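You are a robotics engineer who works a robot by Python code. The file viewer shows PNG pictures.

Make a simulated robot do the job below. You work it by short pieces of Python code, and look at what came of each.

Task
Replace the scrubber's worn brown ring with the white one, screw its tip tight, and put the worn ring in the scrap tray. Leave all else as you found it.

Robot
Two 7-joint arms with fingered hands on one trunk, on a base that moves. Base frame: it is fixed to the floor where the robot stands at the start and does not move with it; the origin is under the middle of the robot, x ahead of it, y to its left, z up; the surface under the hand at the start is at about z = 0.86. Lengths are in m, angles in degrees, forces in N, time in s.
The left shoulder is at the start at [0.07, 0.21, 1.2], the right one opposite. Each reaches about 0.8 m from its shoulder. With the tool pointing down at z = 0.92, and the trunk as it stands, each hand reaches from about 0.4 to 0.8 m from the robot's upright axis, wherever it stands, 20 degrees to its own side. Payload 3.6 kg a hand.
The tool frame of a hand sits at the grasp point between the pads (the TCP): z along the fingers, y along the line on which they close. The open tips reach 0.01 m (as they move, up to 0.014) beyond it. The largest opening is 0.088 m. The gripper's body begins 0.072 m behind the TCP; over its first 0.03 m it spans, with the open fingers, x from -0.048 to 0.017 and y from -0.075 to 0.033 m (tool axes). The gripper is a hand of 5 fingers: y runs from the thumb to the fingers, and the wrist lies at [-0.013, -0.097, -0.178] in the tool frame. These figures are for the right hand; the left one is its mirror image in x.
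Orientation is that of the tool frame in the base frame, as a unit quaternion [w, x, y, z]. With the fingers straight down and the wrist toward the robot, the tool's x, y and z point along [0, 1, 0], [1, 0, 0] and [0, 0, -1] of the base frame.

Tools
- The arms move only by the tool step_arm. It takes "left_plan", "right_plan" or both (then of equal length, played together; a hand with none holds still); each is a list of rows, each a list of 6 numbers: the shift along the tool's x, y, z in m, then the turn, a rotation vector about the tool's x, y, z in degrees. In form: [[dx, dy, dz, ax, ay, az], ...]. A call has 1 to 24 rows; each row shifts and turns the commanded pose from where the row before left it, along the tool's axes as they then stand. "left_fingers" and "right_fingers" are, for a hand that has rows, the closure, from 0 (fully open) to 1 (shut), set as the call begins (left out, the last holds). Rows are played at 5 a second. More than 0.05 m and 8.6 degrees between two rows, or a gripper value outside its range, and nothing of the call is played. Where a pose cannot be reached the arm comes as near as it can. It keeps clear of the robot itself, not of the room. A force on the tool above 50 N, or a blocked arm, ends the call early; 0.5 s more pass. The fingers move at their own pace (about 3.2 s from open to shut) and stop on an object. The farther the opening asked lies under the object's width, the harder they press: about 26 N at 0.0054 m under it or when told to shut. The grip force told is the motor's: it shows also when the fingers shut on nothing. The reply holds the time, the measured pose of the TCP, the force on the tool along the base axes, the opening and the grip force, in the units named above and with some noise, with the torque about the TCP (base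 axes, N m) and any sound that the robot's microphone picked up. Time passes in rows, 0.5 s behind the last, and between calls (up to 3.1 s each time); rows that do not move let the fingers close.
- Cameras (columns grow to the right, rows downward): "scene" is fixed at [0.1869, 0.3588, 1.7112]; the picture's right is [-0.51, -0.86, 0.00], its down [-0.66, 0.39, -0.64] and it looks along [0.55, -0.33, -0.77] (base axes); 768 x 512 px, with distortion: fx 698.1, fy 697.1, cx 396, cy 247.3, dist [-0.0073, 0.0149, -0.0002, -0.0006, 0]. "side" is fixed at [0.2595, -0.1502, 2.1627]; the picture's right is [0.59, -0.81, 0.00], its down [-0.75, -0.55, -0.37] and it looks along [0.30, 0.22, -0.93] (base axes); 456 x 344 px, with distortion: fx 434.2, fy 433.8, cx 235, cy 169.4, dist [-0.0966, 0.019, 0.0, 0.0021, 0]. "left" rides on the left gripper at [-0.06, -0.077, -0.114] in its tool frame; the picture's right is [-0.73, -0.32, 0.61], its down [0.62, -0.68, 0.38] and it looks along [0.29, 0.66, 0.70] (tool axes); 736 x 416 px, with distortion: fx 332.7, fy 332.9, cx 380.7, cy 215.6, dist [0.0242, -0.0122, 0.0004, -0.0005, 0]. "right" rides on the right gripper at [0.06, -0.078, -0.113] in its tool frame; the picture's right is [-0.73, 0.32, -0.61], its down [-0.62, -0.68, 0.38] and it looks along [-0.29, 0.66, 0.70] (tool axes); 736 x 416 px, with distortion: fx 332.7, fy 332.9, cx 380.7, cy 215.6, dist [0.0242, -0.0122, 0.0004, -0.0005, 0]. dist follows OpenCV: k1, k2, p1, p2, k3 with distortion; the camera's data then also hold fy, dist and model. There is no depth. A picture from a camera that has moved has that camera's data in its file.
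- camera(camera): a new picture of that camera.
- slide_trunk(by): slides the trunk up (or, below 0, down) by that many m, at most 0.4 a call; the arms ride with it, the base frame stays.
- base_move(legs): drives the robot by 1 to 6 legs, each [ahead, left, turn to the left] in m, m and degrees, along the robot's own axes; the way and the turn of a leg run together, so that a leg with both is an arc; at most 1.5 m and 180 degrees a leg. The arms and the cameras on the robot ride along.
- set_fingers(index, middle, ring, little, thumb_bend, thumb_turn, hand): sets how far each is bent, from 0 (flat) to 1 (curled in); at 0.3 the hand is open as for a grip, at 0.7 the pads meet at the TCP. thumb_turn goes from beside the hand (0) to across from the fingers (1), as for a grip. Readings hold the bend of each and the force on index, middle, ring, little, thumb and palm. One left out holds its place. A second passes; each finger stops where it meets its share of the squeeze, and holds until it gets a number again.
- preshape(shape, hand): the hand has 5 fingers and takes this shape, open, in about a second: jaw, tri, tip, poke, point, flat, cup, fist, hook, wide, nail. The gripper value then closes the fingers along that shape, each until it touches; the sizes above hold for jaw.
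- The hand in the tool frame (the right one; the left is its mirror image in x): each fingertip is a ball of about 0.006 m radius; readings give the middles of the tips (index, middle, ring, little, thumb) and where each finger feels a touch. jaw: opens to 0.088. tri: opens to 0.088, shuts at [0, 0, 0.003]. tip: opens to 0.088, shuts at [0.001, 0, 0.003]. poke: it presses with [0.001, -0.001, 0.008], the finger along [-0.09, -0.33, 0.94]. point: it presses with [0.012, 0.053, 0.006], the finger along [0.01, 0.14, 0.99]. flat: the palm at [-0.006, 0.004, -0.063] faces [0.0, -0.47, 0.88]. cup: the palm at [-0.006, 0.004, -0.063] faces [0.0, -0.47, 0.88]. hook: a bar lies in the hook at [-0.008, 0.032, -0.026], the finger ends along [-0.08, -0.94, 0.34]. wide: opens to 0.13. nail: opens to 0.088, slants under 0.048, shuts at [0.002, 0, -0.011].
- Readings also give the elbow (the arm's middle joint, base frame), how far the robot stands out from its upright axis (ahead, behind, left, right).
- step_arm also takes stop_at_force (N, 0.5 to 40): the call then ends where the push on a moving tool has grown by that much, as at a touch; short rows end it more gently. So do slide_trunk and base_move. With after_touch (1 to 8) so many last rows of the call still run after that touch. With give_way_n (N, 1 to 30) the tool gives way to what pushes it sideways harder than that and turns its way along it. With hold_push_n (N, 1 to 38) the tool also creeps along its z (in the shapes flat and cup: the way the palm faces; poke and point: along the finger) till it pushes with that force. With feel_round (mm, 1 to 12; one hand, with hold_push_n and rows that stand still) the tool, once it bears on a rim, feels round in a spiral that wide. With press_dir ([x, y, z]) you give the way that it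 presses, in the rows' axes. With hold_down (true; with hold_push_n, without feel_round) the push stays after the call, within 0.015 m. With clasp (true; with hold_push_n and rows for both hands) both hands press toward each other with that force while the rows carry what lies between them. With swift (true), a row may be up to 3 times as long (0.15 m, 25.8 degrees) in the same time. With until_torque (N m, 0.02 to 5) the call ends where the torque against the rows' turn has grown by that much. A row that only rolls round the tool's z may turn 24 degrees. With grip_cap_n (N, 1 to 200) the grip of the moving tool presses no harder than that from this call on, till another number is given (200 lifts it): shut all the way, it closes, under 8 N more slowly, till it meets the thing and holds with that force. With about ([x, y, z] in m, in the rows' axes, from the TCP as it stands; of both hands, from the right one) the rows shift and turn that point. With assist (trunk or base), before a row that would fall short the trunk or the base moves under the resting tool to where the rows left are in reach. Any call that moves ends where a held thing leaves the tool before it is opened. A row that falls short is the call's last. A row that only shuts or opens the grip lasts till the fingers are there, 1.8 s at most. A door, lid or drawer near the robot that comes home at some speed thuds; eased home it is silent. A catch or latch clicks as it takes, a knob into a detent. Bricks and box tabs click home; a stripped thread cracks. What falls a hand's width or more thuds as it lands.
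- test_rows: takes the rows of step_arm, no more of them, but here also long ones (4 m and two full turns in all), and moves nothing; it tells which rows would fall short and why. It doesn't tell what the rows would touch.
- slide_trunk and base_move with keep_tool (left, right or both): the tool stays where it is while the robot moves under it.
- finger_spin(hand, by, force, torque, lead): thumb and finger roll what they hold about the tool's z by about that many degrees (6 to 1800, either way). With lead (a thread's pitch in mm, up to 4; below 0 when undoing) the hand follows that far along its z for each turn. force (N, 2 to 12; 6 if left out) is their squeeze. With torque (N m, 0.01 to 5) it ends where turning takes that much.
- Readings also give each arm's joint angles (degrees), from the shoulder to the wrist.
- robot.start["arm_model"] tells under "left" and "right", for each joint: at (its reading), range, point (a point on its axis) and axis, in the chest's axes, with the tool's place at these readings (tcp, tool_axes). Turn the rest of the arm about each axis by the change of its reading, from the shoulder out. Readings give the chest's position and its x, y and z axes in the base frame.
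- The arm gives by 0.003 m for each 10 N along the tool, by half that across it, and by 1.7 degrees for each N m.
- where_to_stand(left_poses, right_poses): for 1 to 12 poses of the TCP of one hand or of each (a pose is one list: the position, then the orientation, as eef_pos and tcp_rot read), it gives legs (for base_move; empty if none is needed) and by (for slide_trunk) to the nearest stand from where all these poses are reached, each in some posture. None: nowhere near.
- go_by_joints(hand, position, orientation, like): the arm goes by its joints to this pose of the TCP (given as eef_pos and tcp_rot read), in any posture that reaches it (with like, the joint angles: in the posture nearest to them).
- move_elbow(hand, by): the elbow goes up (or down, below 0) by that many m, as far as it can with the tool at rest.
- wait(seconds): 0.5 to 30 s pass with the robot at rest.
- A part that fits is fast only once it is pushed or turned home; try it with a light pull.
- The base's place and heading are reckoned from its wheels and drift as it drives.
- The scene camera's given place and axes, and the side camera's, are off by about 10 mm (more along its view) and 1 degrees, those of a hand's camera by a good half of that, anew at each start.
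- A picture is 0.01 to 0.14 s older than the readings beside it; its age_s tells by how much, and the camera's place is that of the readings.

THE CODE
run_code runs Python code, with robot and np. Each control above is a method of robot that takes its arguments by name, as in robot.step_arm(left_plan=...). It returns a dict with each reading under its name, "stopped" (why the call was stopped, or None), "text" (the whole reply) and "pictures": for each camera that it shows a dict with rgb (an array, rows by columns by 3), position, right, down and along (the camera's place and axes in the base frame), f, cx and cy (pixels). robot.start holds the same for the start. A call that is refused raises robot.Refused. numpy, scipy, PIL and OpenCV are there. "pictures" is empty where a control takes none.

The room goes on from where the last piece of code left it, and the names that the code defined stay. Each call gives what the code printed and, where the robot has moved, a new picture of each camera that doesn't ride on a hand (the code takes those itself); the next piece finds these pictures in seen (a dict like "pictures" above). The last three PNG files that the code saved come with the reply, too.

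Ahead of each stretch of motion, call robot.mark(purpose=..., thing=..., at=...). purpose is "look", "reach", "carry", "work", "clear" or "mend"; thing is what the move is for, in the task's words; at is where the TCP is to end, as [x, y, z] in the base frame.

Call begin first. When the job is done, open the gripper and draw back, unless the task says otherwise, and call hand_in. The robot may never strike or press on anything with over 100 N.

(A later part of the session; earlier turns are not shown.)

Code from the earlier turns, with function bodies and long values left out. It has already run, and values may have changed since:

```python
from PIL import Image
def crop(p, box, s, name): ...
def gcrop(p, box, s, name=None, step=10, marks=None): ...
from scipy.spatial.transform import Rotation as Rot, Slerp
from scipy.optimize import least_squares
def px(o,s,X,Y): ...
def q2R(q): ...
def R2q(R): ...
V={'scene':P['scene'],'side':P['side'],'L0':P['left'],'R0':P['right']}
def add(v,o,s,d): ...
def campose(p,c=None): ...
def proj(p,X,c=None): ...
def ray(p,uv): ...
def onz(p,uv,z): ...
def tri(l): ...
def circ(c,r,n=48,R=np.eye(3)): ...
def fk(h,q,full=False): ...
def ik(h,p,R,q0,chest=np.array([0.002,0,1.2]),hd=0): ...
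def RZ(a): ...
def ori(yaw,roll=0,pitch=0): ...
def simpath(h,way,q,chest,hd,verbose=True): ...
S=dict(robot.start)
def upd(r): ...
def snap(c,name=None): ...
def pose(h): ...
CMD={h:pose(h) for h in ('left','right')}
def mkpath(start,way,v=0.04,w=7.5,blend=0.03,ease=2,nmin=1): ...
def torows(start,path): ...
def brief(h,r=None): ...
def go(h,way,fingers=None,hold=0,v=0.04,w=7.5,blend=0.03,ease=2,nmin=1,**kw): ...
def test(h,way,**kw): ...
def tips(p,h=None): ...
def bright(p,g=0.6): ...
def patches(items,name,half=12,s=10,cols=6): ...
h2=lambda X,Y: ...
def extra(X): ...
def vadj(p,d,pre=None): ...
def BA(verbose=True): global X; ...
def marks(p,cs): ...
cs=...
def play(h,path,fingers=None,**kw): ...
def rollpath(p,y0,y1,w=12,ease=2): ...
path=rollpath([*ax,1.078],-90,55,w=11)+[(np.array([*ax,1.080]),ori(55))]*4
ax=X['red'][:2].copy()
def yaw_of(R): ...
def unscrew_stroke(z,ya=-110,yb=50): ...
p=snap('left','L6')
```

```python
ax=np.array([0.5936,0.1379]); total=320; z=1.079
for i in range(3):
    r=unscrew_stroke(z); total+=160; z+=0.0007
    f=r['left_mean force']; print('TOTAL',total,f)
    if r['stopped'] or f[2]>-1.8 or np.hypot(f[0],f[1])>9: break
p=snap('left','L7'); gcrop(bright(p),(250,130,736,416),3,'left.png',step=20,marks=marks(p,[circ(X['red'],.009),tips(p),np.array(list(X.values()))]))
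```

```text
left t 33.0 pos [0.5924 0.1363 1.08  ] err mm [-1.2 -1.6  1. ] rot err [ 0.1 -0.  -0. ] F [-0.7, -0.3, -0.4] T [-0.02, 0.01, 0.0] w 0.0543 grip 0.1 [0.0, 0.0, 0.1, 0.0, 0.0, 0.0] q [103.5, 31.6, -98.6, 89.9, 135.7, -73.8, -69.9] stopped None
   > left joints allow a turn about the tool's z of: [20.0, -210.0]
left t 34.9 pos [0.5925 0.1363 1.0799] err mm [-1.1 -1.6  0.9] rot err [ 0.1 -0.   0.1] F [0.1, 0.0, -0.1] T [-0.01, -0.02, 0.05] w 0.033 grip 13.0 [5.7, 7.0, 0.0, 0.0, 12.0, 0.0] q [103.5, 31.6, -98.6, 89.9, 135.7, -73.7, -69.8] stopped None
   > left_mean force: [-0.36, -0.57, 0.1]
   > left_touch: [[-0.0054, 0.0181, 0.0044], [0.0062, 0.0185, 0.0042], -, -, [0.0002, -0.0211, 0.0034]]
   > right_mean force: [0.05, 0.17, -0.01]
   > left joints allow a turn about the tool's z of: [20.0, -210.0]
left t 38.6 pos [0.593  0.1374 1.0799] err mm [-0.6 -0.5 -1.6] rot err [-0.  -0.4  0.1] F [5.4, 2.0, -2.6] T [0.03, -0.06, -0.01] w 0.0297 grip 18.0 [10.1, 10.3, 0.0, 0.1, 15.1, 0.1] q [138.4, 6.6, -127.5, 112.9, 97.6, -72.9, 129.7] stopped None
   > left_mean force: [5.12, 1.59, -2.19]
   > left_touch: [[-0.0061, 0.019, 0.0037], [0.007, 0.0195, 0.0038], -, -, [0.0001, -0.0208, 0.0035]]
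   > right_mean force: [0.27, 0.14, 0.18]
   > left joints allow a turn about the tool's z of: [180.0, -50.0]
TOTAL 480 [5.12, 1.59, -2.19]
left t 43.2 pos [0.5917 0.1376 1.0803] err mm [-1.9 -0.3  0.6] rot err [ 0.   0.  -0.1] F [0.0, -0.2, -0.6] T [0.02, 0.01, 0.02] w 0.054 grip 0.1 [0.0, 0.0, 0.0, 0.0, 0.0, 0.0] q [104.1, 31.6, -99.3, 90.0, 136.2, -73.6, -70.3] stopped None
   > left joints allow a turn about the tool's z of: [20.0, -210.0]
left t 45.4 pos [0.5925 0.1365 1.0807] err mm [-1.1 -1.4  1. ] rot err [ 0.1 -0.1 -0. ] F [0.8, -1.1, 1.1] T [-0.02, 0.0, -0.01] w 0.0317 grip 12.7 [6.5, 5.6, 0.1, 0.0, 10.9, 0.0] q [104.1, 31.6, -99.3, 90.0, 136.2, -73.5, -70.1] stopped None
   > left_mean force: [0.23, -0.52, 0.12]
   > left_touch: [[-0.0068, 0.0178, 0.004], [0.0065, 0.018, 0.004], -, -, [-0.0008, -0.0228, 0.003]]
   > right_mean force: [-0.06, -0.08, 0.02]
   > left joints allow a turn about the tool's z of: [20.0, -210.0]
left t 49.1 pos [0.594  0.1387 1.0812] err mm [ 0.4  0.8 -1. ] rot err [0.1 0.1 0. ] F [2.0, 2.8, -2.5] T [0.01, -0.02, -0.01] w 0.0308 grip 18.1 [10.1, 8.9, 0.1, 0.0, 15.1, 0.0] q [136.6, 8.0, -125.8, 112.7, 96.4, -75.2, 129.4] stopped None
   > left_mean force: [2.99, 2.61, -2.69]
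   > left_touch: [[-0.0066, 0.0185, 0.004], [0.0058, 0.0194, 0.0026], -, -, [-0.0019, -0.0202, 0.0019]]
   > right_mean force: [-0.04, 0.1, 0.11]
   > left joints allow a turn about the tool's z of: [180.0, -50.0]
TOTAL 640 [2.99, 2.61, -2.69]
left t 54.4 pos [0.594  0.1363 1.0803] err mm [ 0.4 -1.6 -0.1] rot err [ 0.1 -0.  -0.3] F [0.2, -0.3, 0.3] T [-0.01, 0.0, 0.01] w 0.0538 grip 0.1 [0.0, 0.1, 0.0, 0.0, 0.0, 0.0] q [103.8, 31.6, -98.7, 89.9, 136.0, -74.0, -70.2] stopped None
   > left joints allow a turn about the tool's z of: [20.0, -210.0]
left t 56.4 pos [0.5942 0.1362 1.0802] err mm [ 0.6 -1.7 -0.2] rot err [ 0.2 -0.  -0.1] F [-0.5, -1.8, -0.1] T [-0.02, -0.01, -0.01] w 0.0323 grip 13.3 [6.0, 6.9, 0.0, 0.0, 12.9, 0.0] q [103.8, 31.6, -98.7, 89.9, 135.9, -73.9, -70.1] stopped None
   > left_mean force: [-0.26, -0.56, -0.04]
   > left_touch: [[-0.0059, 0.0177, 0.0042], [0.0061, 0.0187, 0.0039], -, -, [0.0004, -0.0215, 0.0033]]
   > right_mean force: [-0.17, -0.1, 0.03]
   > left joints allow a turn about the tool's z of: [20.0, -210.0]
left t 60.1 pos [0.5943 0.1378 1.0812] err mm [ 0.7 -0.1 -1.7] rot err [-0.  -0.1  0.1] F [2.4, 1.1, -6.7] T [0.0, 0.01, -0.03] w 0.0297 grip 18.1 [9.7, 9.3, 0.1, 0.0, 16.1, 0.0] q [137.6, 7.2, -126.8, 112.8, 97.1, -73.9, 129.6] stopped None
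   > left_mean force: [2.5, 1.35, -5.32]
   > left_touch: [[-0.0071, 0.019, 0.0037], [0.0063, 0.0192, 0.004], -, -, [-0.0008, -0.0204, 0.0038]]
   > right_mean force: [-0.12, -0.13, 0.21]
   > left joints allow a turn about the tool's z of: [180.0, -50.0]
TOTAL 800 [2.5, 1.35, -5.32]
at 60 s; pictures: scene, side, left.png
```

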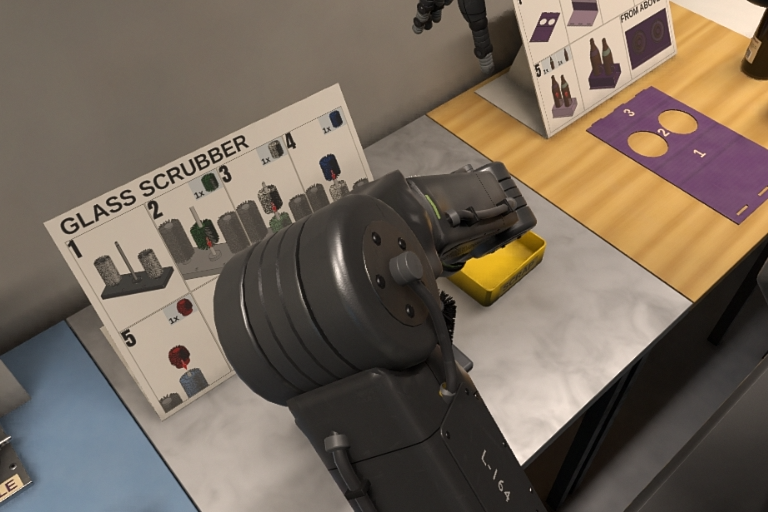

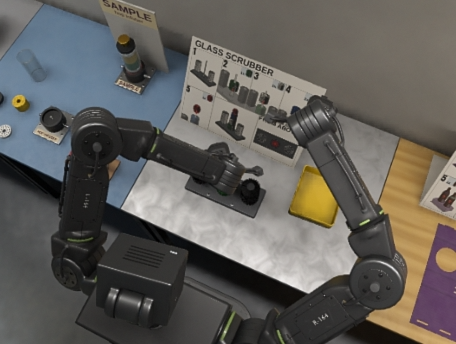

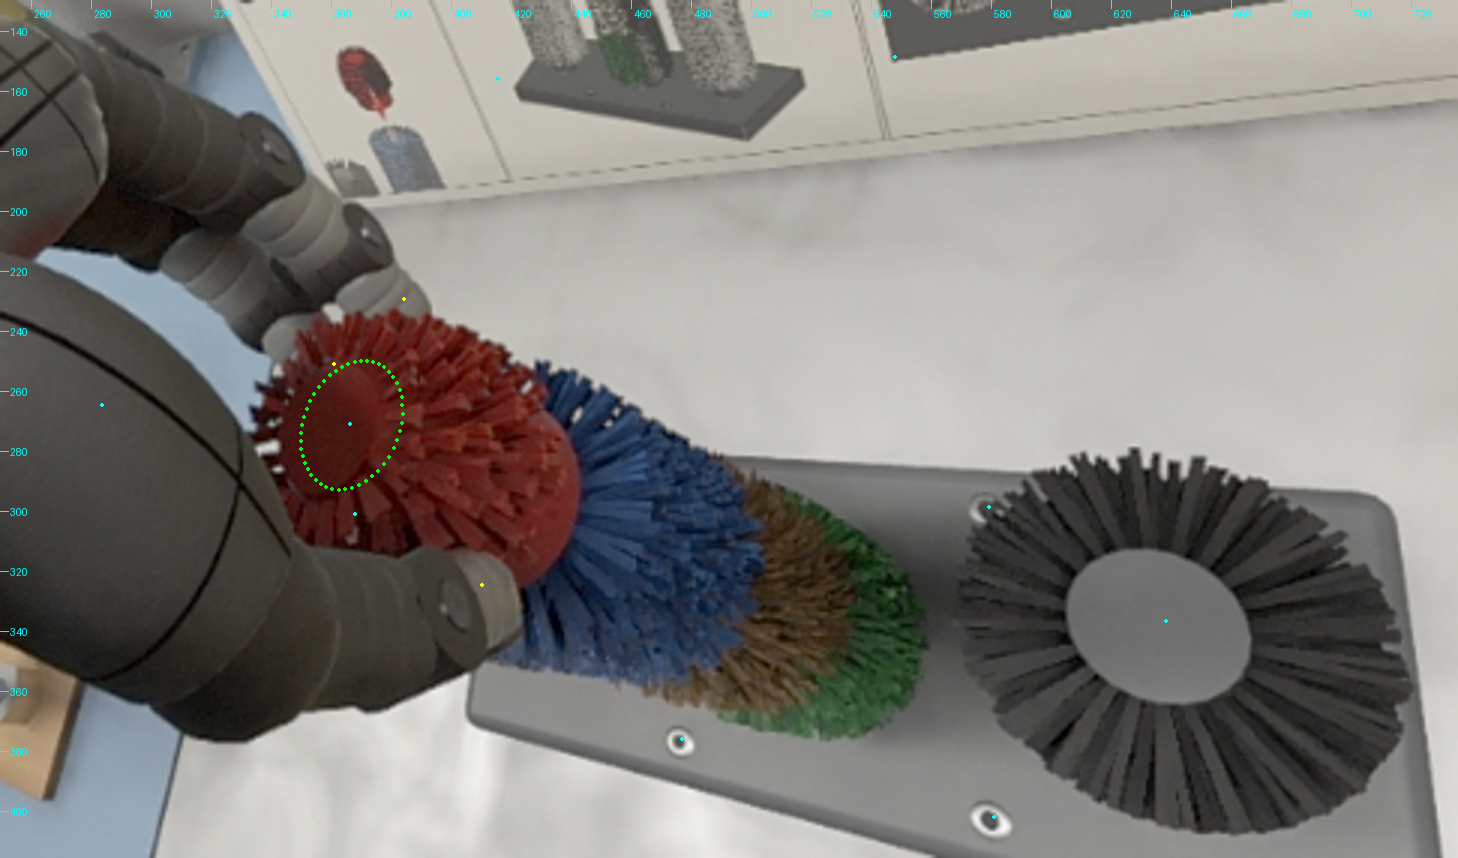

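```python
def refit(v,pts,sp=.0008,sr=.12):
    p=V[v]
    def res(d):
        q=vadj(p,d)
        return np.r_[np.concatenate([(proj(q,X[n])-uv)/.3 for n,uv in pts.items()]),d/([sp]*3+[np.radians(sr)]*3)]
    s=least_squares(res,np.zeros(6),x_scale=.001); V[v]=vadj(p,s.x); print(v,s.x[:3]*1000,np.degrees(s.x[3:]),s.cost)
o=(250,130)
refit('L6',dict(sL=px(o,3,679,738),sR=px(o,3,991,816),bR=px(o,3,1158,623),f4=px(o,3,890,56)))
refit('L7',dict(sL=px(o,3,679,742),sR=px(o,3,991,820),bR=px(o,3,1159,626),f4=px(o,3,891,61)))
out=Image.new('RGB',(1400,1400))
for i,v in enumerate(['L3','L5','L6','L7']):
    p=V[v]
    out.paste(gcrop(bright(p,.45),(330,235,400,305),10,marks=marks(p,[circ(X['red'],.009),circ(X['red']+[0,0,.002],.009)])),(700*(i%2),700*(i//2)))
out.save('a.png')
```

```text
L6 [ 1.5002 -0.0996  0.1696] [-0.0555 -0.0048 -0.0989] 3.4339021274468506
L7 [ 0.8654 -0.5426  0.2995] [-0.0262 -0.0234 -0.1039] 1.9416305675746974
at 60 s; pictures: a.png
```

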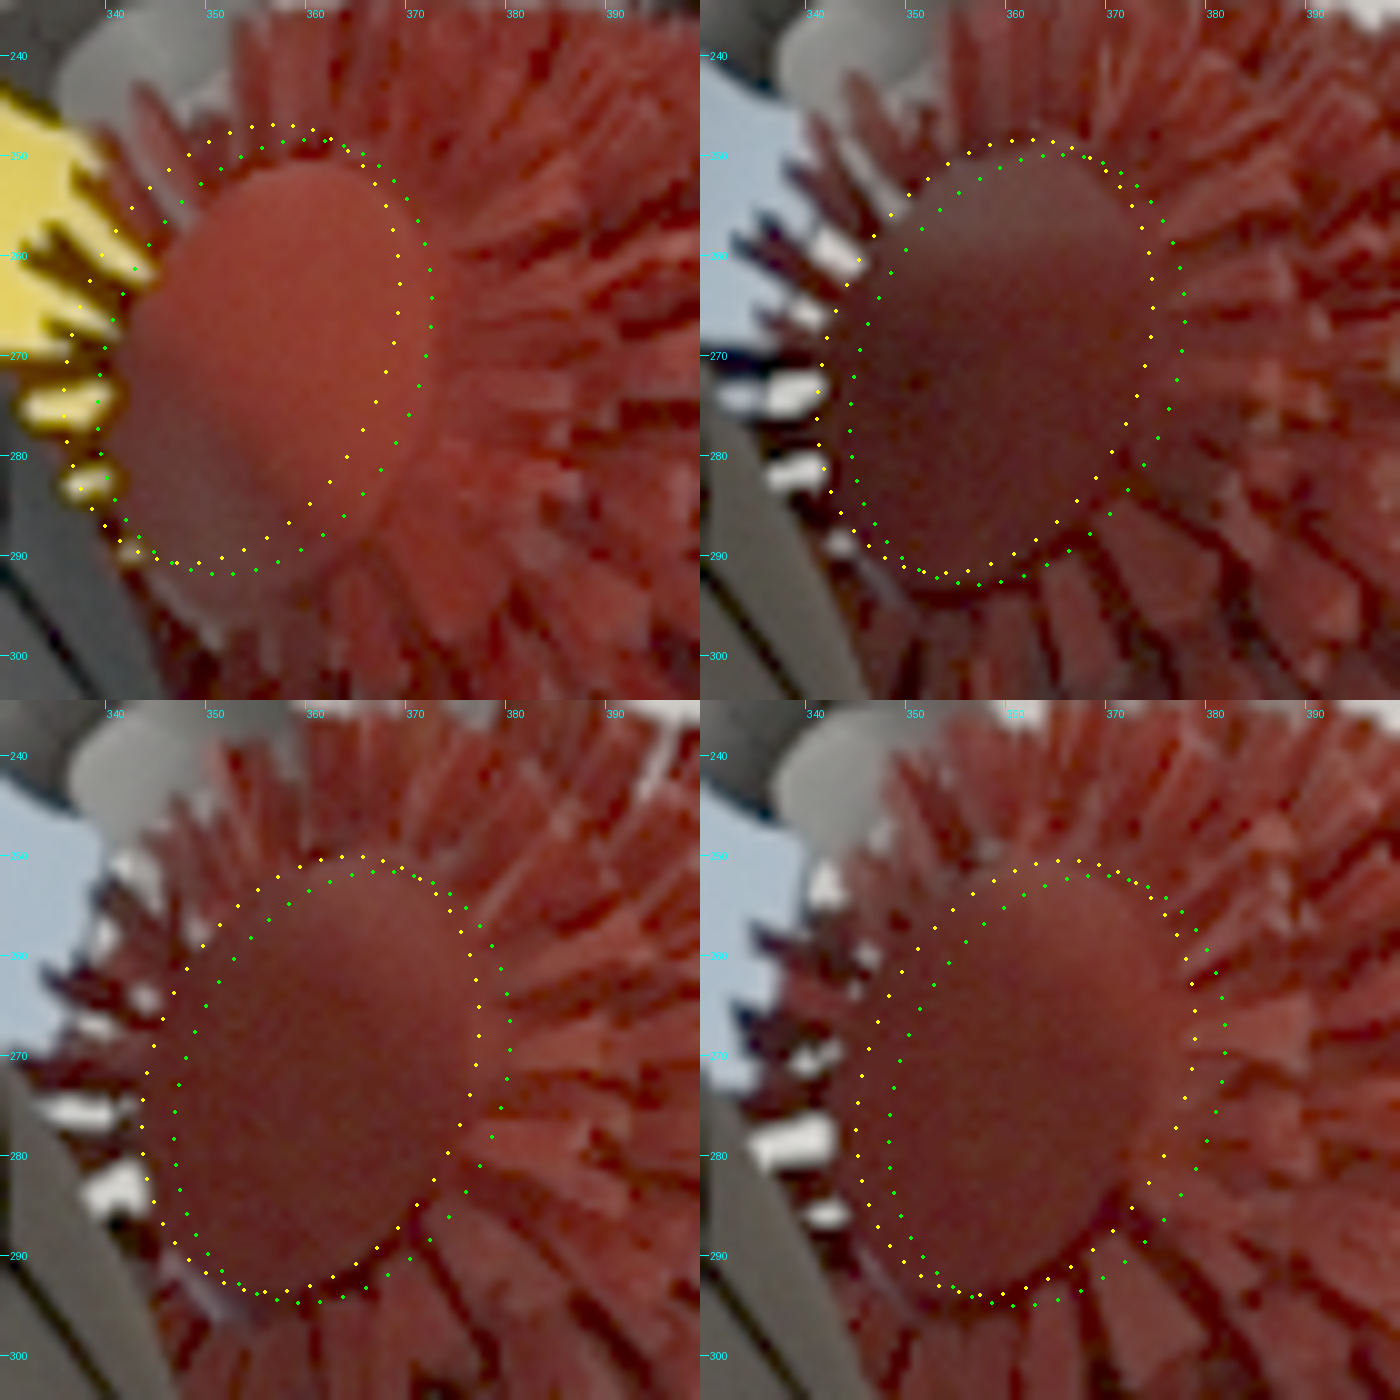

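```python
def brief(h,r=None):
    p,R=pose(h)
    print(h,'t',S['clock'],'pos',p,'err',np.round((p-CMD[h][0])*1000,1),np.round(np.degrees(Rot.from_matrix(R@CMD[h][1].T).as_rotvec()),1),'F',S[h+'_wrist_force'],'T',S[h+'_ft_torque'],'w',S[h+'_gripper_width'],'grip',S[h+'_grasp_force'],S[h+'_finger forces'],'stopped',S.get('stopped'))
    if r is not None:
        o='right' if h=='left' else 'left'
        for l in r['text'].split('\n'):
            if l.split(':')[0] not in robot.start and 'joints allow' not in l and not l.startswith(o+'_'): print('   >',l)
def unscrew_stroke(z,ya=-110,yb=55):
    y=yaw_of(CMD['left'][1]); p=np.array([*ax,z])
    play('left',[CMD['left'],(p,ori(y))]+rollpath(p,y,ya,w=22),fingers=0.42)
    play('left',[CMD['left']],fingers=1.0,grip_cap_n=18)
    return play('left',rollpath(p,ya,yb,w=17)+[(p+[0,0,.0027],ori(yb))]*4,until_torque=0.8)
z=1.0805
for i in range(4):
    r=unscrew_stroke(z); total+=165; z+=0.00057
    f=r.get('left_mean force'); print('TOTAL',total,f)
    if r['stopped'] or f[2]>-1.8 or np.hypot(f[0],f[1])>9: break
p=snap('left','L8'); gcrop(bright(p),(250,130,736,416),3,'left.png',step=20,marks=marks(p,[circ(X['red'],.009),tips(p),np.array(list(X.values()))]))
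```

```text
left t 65.2 pos [0.5926 0.1369 1.0813] err [-1.  -1.   0.8] [-0.1 -0.1 -0.3] F [0.1, 0.6, -0.1] T [-0.01, -0.01, 0.01] w 0.0525 grip 0.0 [0.0, 0.0, 0.0, 0.1, 0.0, 0.0] stopped None
left t 67.0 pos [0.5926 0.1369 1.0814] err [-1.  -1.   0.9] [ 0.   0.  -0.2] F [-0.3, -0.2, 0.2] T [-0.02, -0.01, 0.03] w 0.0329 grip 12.5 [5.7, 6.3, 0.0, 0.0, 11.2, 0.1] stopped None
   > left_mean force: [-0.41, -0.27, -0.01]
   > left_touch: [[-0.0062, 0.0186, 0.0038], [0.0072, 0.0178, 0.0031], -, -, [-0.0004, -0.0217, 0.0033]]
left t 70.4 pos [0.5935 0.1376 1.0818] err [-0.1 -0.3 -1.4] [-0.3 -0.  -0.3] F [4.5, 0.2, -2.2] T [0.05, -0.01, -0.03] w 0.0308 grip 18.3 [9.7, 8.7, 0.1, 0.0, 14.7, 0.1] stopped None
   > left_mean force: [4.98, 0.95, -1.95]
   > left_touch: [[-0.0058, 0.0183, 0.0038], [0.0069, 0.0191, 0.0042], -, -, [-0.0001, -0.0208, 0.0036]]
TOTAL 965 [4.98, 0.95, -1.95]
left t 74.8 pos [0.5922 0.137  1.0811] err [-1.4 -0.9  0. ] [ 0.1 -0.2 -0.4] F [-0.3, 0.3, 0.0] T [-0.02, -0.01, -0.01] w 0.0528 grip 0.1 [0.0, 0.1, 0.0, 0.1, 0.1, 0.1] stopped None
left t 76.6 pos [0.5934 0.1356 1.0812] err [-0.2 -2.3  0.1] [-0.  -0.1 -0.4] F [-0.9, -2.3, 0.2] T [-0.04, 0.04, 0.01] w 0.0332 grip 13.0 [6.3, 6.2, 0.0, 0.0, 11.1, 0.0] stopped None
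   > left_mean force: [-0.13, -0.95, 0.16]
   > left_touch: [[-0.0074, 0.0183, 0.004], [0.006, 0.0176, 0.0035], -, -, [0.0005, -0.0213, 0.0024]]
left t 80.0 pos [0.595  0.1382 1.0826] err [ 1.4  0.3 -1.2] [-0.  -0.1 -0.2] F [3.3, 2.4, -4.3] T [0.0, 0.04, -0.02] w 0.031 grip 18.3 [9.1, 9.2, 0.0, 0.0, 15.2, 0.0] stopped None
   > left_mean force: [2.58, 2.63, -4.85]
   > left_touch: [[-0.0075, 0.0193, 0.0028], [0.0071, 0.0192, 0.0037], -, -, [0.0006, -0.0208, 0.0028]]
TOTAL 1130 [2.58, 2.63, -4.85]
left t 85.2 pos [0.5944 0.1373 1.0814] err [ 0.8 -0.6 -0.2] [-0.3  0.1 -0.3] F [-0.5, -0.9, 0.1] T [-0.04, 0.01, -0.02] w 0.0513 grip 0.0 [0.1, 0.1, 0.0, 0.0, 0.0, 0.0] stopped None
left t 86.8 pos [0.5944 0.1369 1.0814] err [ 0.8 -1.  -0.2] [-0.2  0.  -0.1] F [0.0, -0.9, 0.1] T [0.01, 0.02, 0.01] w 0.0327 grip 12.3 [5.6, 6.3, 0.1, 0.1, 11.3, 0.1] stopped None
   > left_mean force: [-0.21, -0.21, 0.25]
   > left_touch: [[-0.0066, 0.0194, 0.0045], [0.0071, 0.019, 0.0039], -, -, [-0.0007, -0.0212, 0.0034]]
left t 90.2 pos [0.5926 0.1365 1.0839] err [-1.  -1.4 -0.4] [-0.1 -0.2 -0.3] F [2.7, 1.0, -3.3] T [0.01, -0.01, -0.03] w 0.0314 grip 17.8 [9.1, 9.5, 0.0, 0.0, 15.9, 0.0] stopped None
   > left_mean force: [2.69, 0.75, -2.25]
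   > left_touch: [[-0.0057, 0.0197, 0.004], [0.008, 0.0201, 0.0037], -, -, [0.0006, -0.0197, 0.0036]]
TOTAL 1295 [2.69, 0.75, -2.25]
left t 94.4 pos [0.5915 0.1368 1.0831] err [-2.1 -1.1  0.9] [-0.1 -0.1 -0.1] F [1.5, -0.2, 0.8] T [0.0, 0.0, -0.01] w 0.0511 grip 0.0 [0.1, 0.1, 0.0, 0.1, 0.0, 0.0] stopped None
left t 96.0 pos [0.5915 0.1363 1.0831] err [-2.1 -1.6  0.9] [ 0.  0. -0.] F [0.4, -1.2, 0.8] T [0.03, 0.02, 0.01] w 0.0335 grip 12.9 [5.7, 6.5, 0.0, 0.1, 11.0, 0.1] stopped None
   > left_mean force: [-0.09, -0.47, -0.07]
   > left_touch: [[-0.0069, 0.0174, 0.0038], [0.0057, 0.0178, 0.0028], -, -, [0.0004, -0.0218, 0.0027]]
left t 99.4 pos [0.5933 0.1376 1.0854] err [-0.3 -0.3  0.5] [ 0.1 -0.1 -0.2] F [1.5, 2.3, -0.7] T [0.01, -0.04, -0.01] w 0.0311 grip 17.9 [10.1, 9.5, 0.1, 0.1, 16.2, 0.0] stopped None
   > left_mean force: [2.24, 2.54, -0.78]
   > left_touch: [[-0.0066, 0.0197, 0.0032], [0.0063, 0.0193, 0.004], -, -, [-0.0004, -0.021, 0.002]]
TOTAL 1460 [2.24, 2.54, -0.78]
at 99 s; pictures: scene, side, left.png
```

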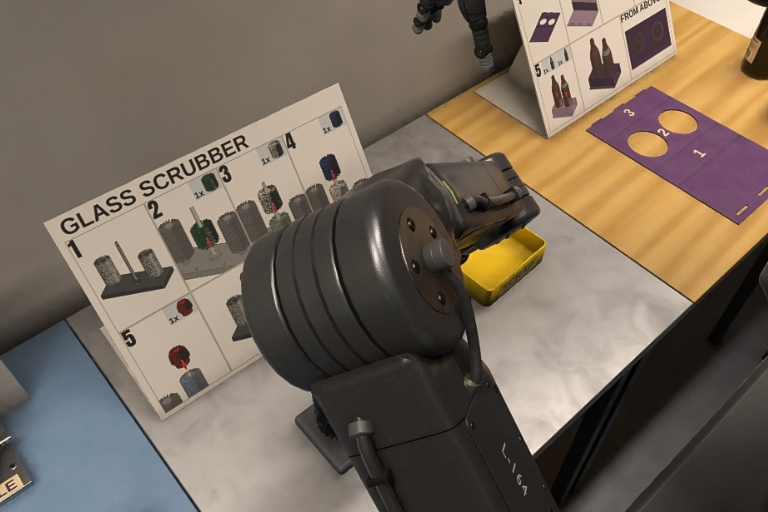

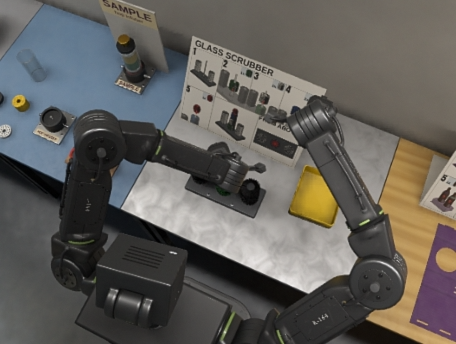

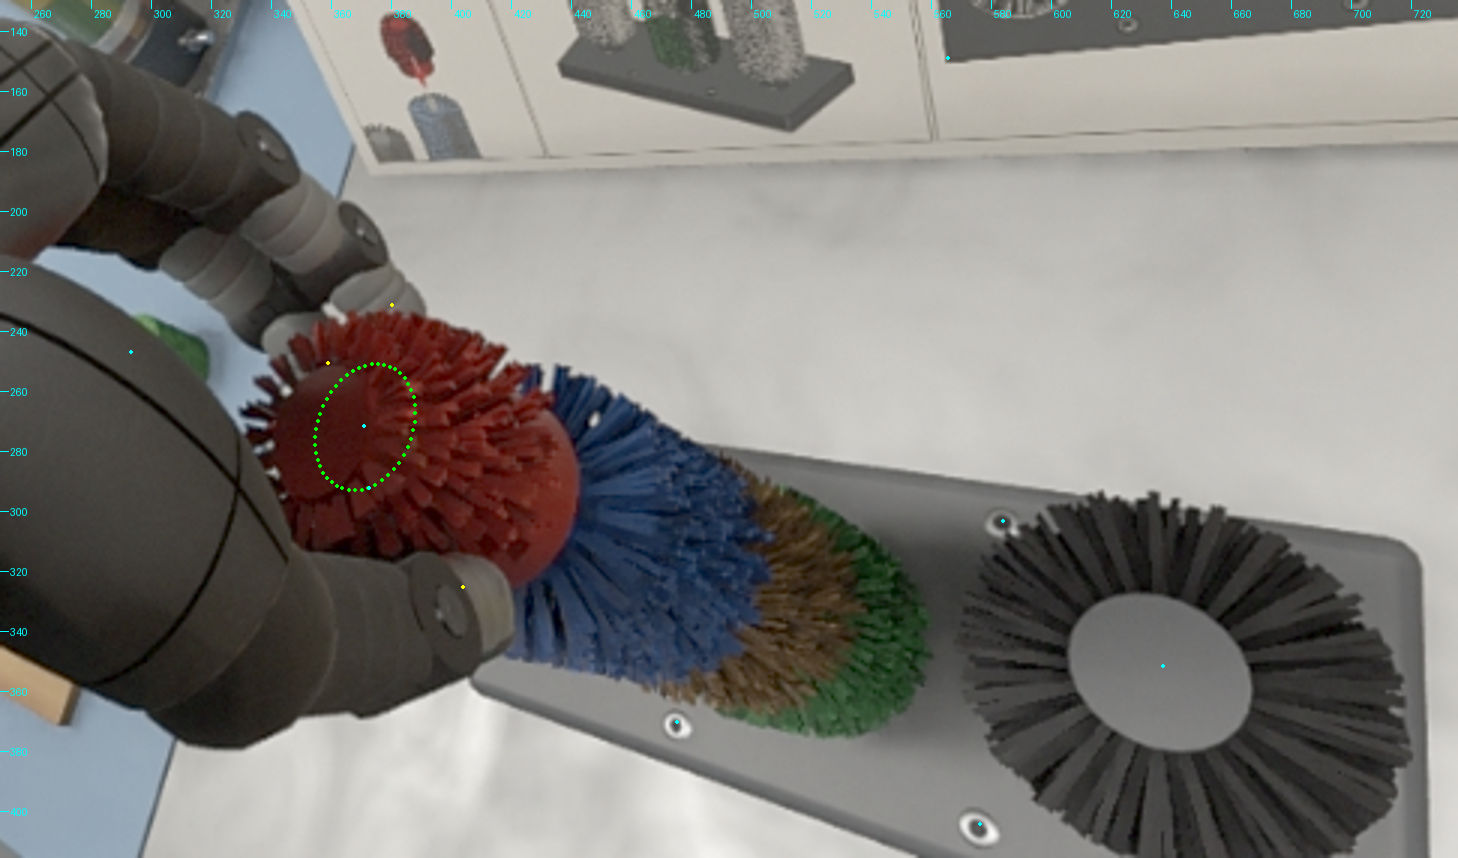

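```python
TIPFREE=(pose('left'),CMD['left'])
robot.mark(purpose="carry", thing="scrubber's tip", at=[0.594,0.138,1.11])
r=go('left',[([ax[0]+.0004,ax[1]+.0004,1.11],None)],v=0.005,ease=1,stop_at_force=5)
p=snap('left','L9'); gcrop(bright(p),(250,130,736,416),3,'left.png',step=20,marks=marks(p,[circ(X['red'],.009),tips(p),np.array(list(X.values()))]))
```

```text
left t 101.6 pos [0.5933 0.1368 1.1093] err [-0.7 -1.5 -0.7] [ 0.2 -0.1 -0.2] F [0.2, 0.7, -0.8] T [-0.01, -0.02, 0.02] w 0.0311 grip 17.6 [8.5, 9.1, 0.1, 0.0, 17.7, 0.0] stopped None
   > left_touch: [[-0.007, 0.0192, 0.0026], [0.0059, 0.0187, 0.0046], -, -, [-0.0004, -0.0207, 0.0017]]
at 102 s; pictures: scene, side, left.png
```

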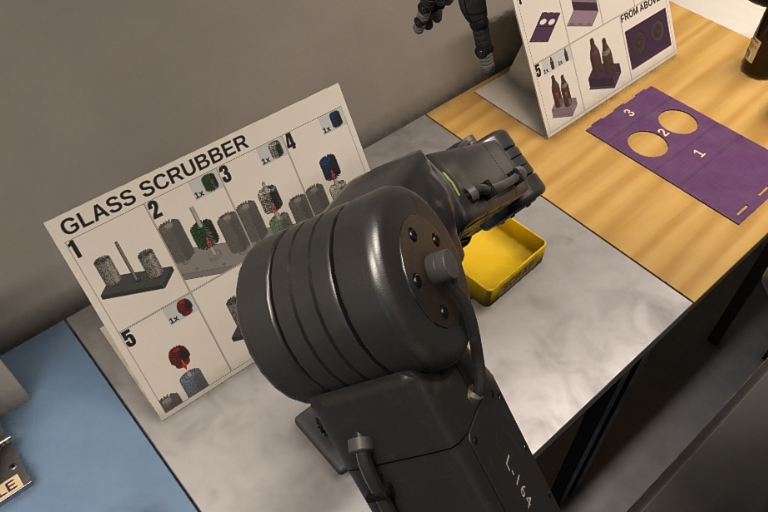

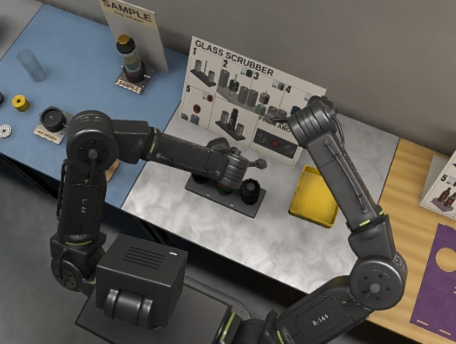

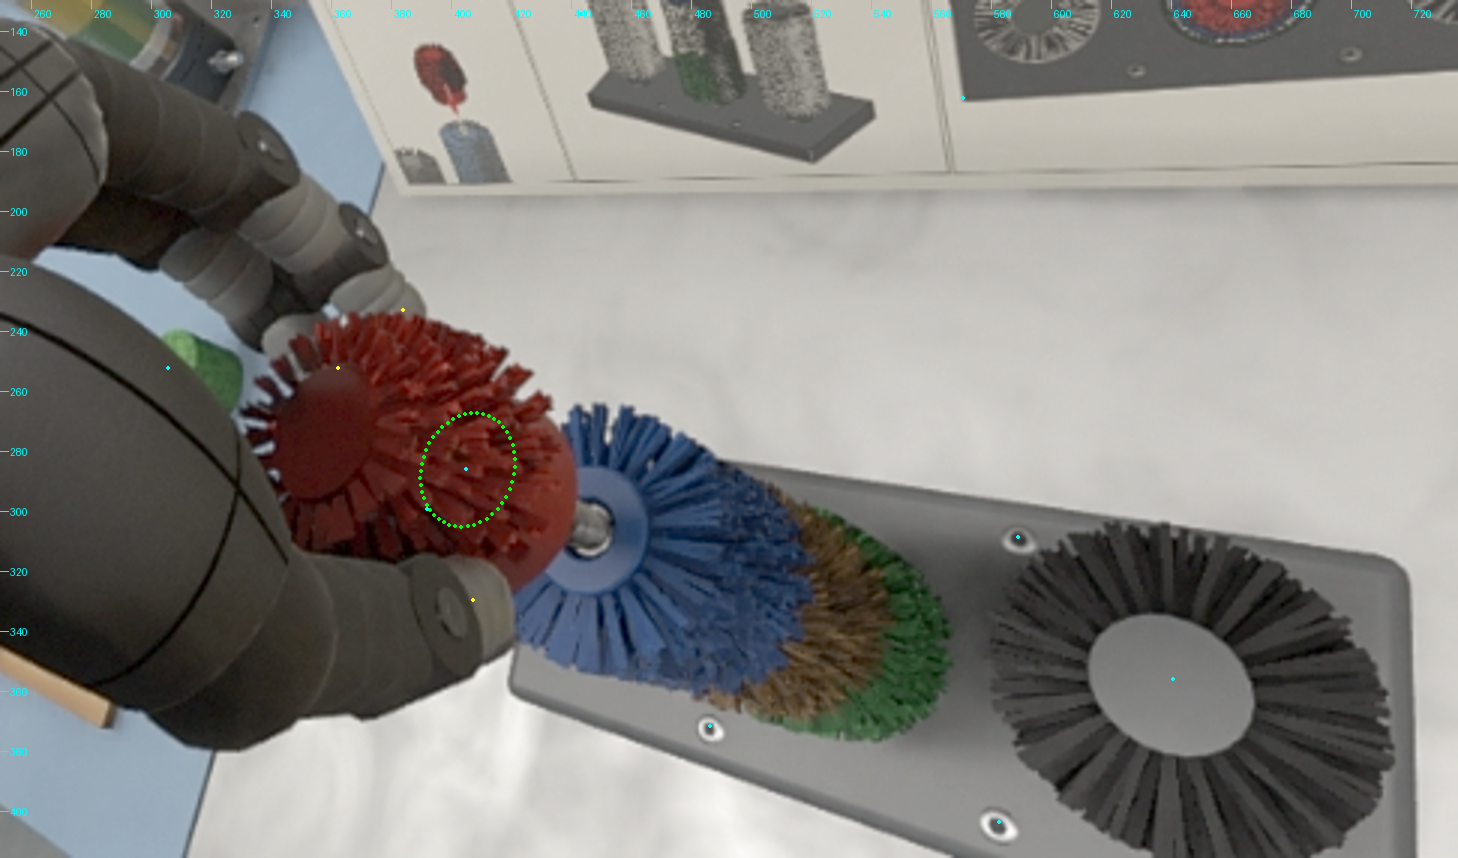

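```python
def both(lp,rp,lf=None,rf=None,**kw):
    n=max(len(lp),len(rp)); lp=lp+[lp[-1]]*(n-len(lp)); rp=rp+[rp[-1]]*(n-len(rp))
    a=dict(left_plan=torows(CMD['left'],lp),right_plan=torows(CMD['right'],rp))
    t=robot.test_rows(**a)['text']; print(t.split('\n')[0])
    assert t.startswith('every row')
    if lf is not None: a['left_fingers']=lf
    if rf is not None: a['right_fingers']=rf
    r=upd(robot.step_arm(**a,**kw)); CMD['left']=lp[-1]; CMD['right']=rp[-1]
    brief('left',r); brief('right',r)
    if r['stopped']: CMD.update({h:pose(h) for h in CMD})
    return r
O=ori(12,30)
def tcp_for(g,R=O): return np.array(g,float)-R@[0,-0.0005,0.003]
robot.mark(purpose="reach", thing="blue ring", at=[float(x) for x in tcp_for([*ax,1.032])])
upd(robot.preshape(shape='tri',hand='right'))
lp=mkpath(CMD['left'],[([0.58,0.22,1.11],ori(28)),([0.55,0.37,1.06],ori(-25))])
rp=[CMD['right']]*4+mkpath(CMD['right'],[(tcp_for([*ax,1.13]),O),(tcp_for([*ax,1.09]),O)])
r=both(lp,rp,rf=0.17)
for c,n in [('left','L10'),('right','R2')]:
    p=snap(c,n); gcrop(bright(p,.75),(0,0,736,416),2,c+'.png',step=50,marks=marks(p,[tips(p),np.array(list(X.values()))]))
```

```text
every row is in reach
left t 106.6 pos [0.5496 0.3697 1.059 ] err [-0.4 -0.3 -1. ] [ 0.1 -0.1  0.1] F [0.5, -0.9, -0.4] T [0.02, 0.01, -0.01] w 0.0311 grip 18.1 [8.4, 9.1, 0.1, 0.0, 17.6, 0.0] stopped None
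   > left_touch: [[-0.0067, 0.0182, 0.0029], [0.0063, 0.0191, 0.0039], -, -, [-0.0002, -0.0211, 0.0024]]
right t 106.6 pos [0.5942 0.1341 1.095 ] err [-0.2 -2.4  2.4] [ 0.2 -0.1 -0.3] F [0.3, -0.4, 0.0] T [-0.04, 0.02, 0.05] w 0.0722 grip 0.0 [0.0, 0.0, 0.0, 0.1, 0.0, 0.0] stopped None
at 107 s; pictures: scene, side, left.png, right.png
```

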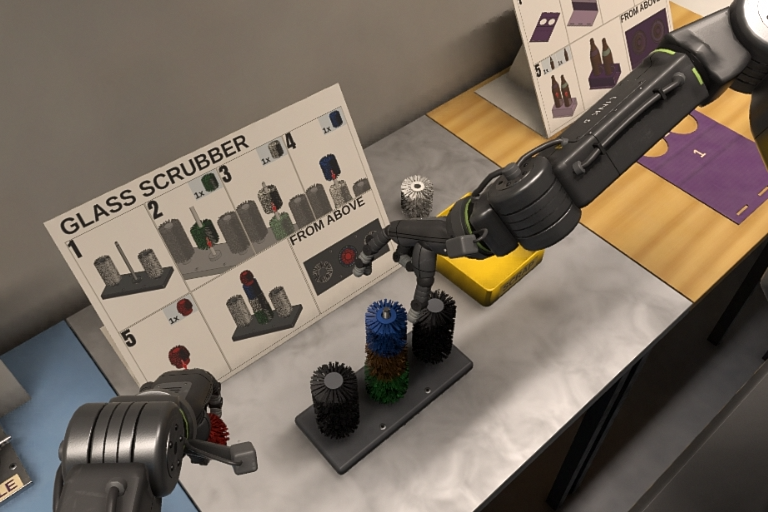

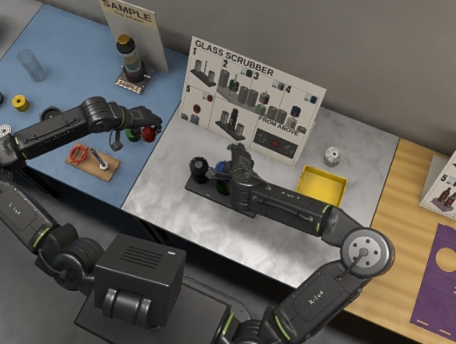

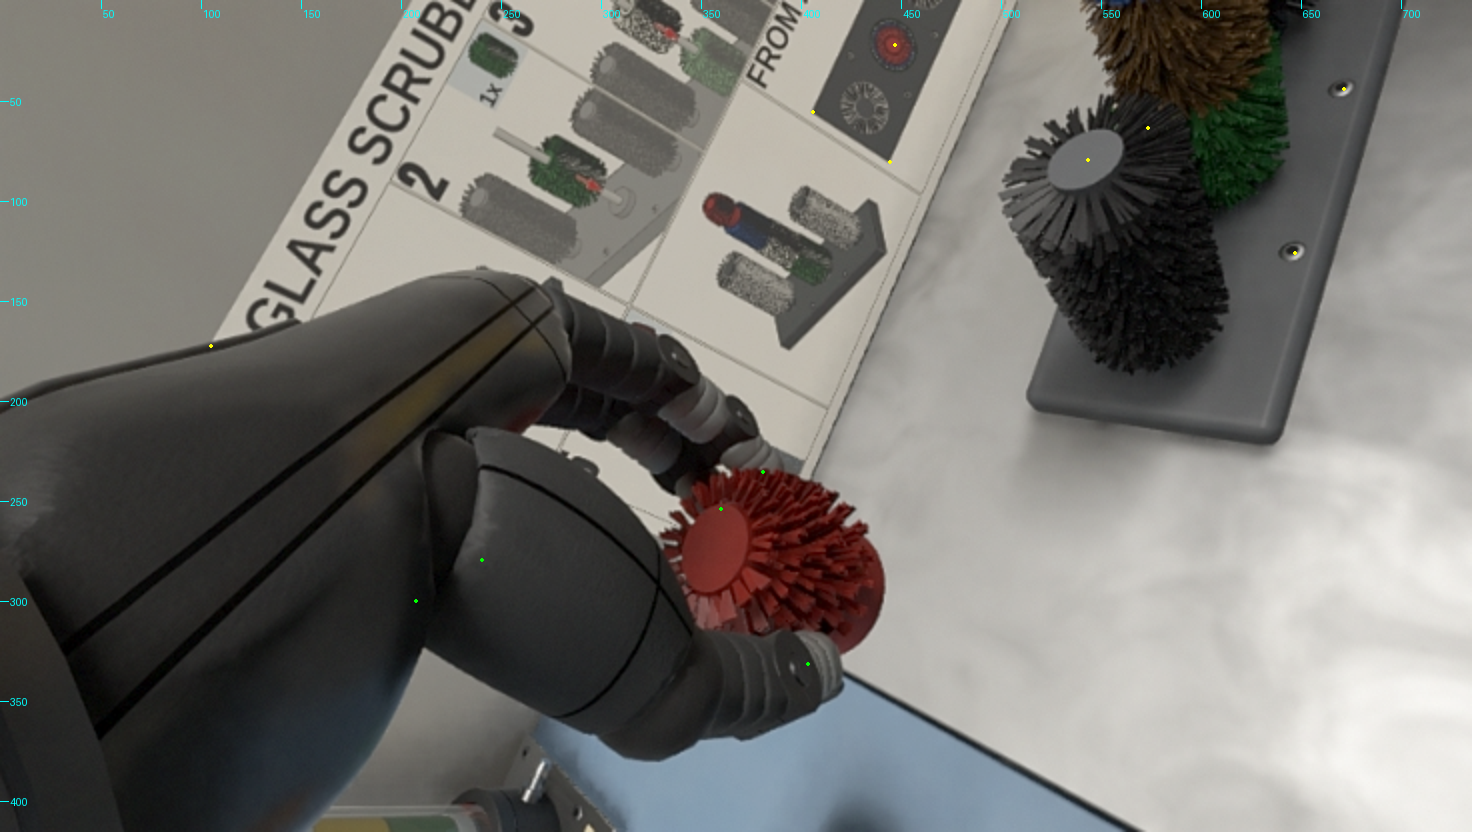

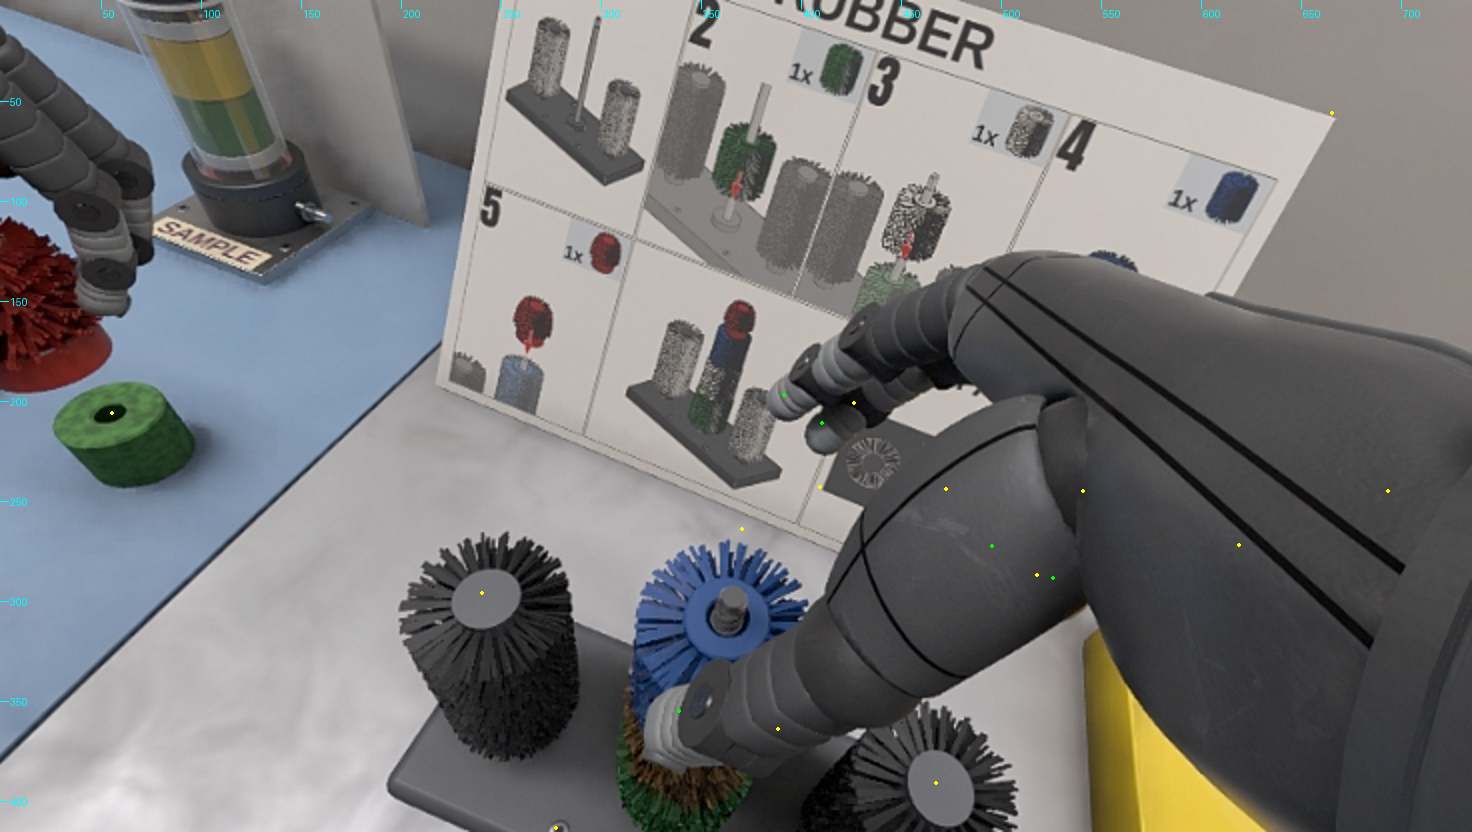

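```python
p=snap('scene','S3')
gcrop(bright(V['R2'],.75),(190,255,500,416),5,'a.png')
gcrop(bright(p,.75),(345,240,435,340),12,'b.png',marks=marks(p,[tips(p,'right')]))
it=[('R2','cTR',h2(1336,118)),('R2','green',h2(110,413)),('R2','f4',h2(823,491))]
org=patches(it,'c.png')
```

```text
at 107 s; pictures: a.png, b.png, c.png
```

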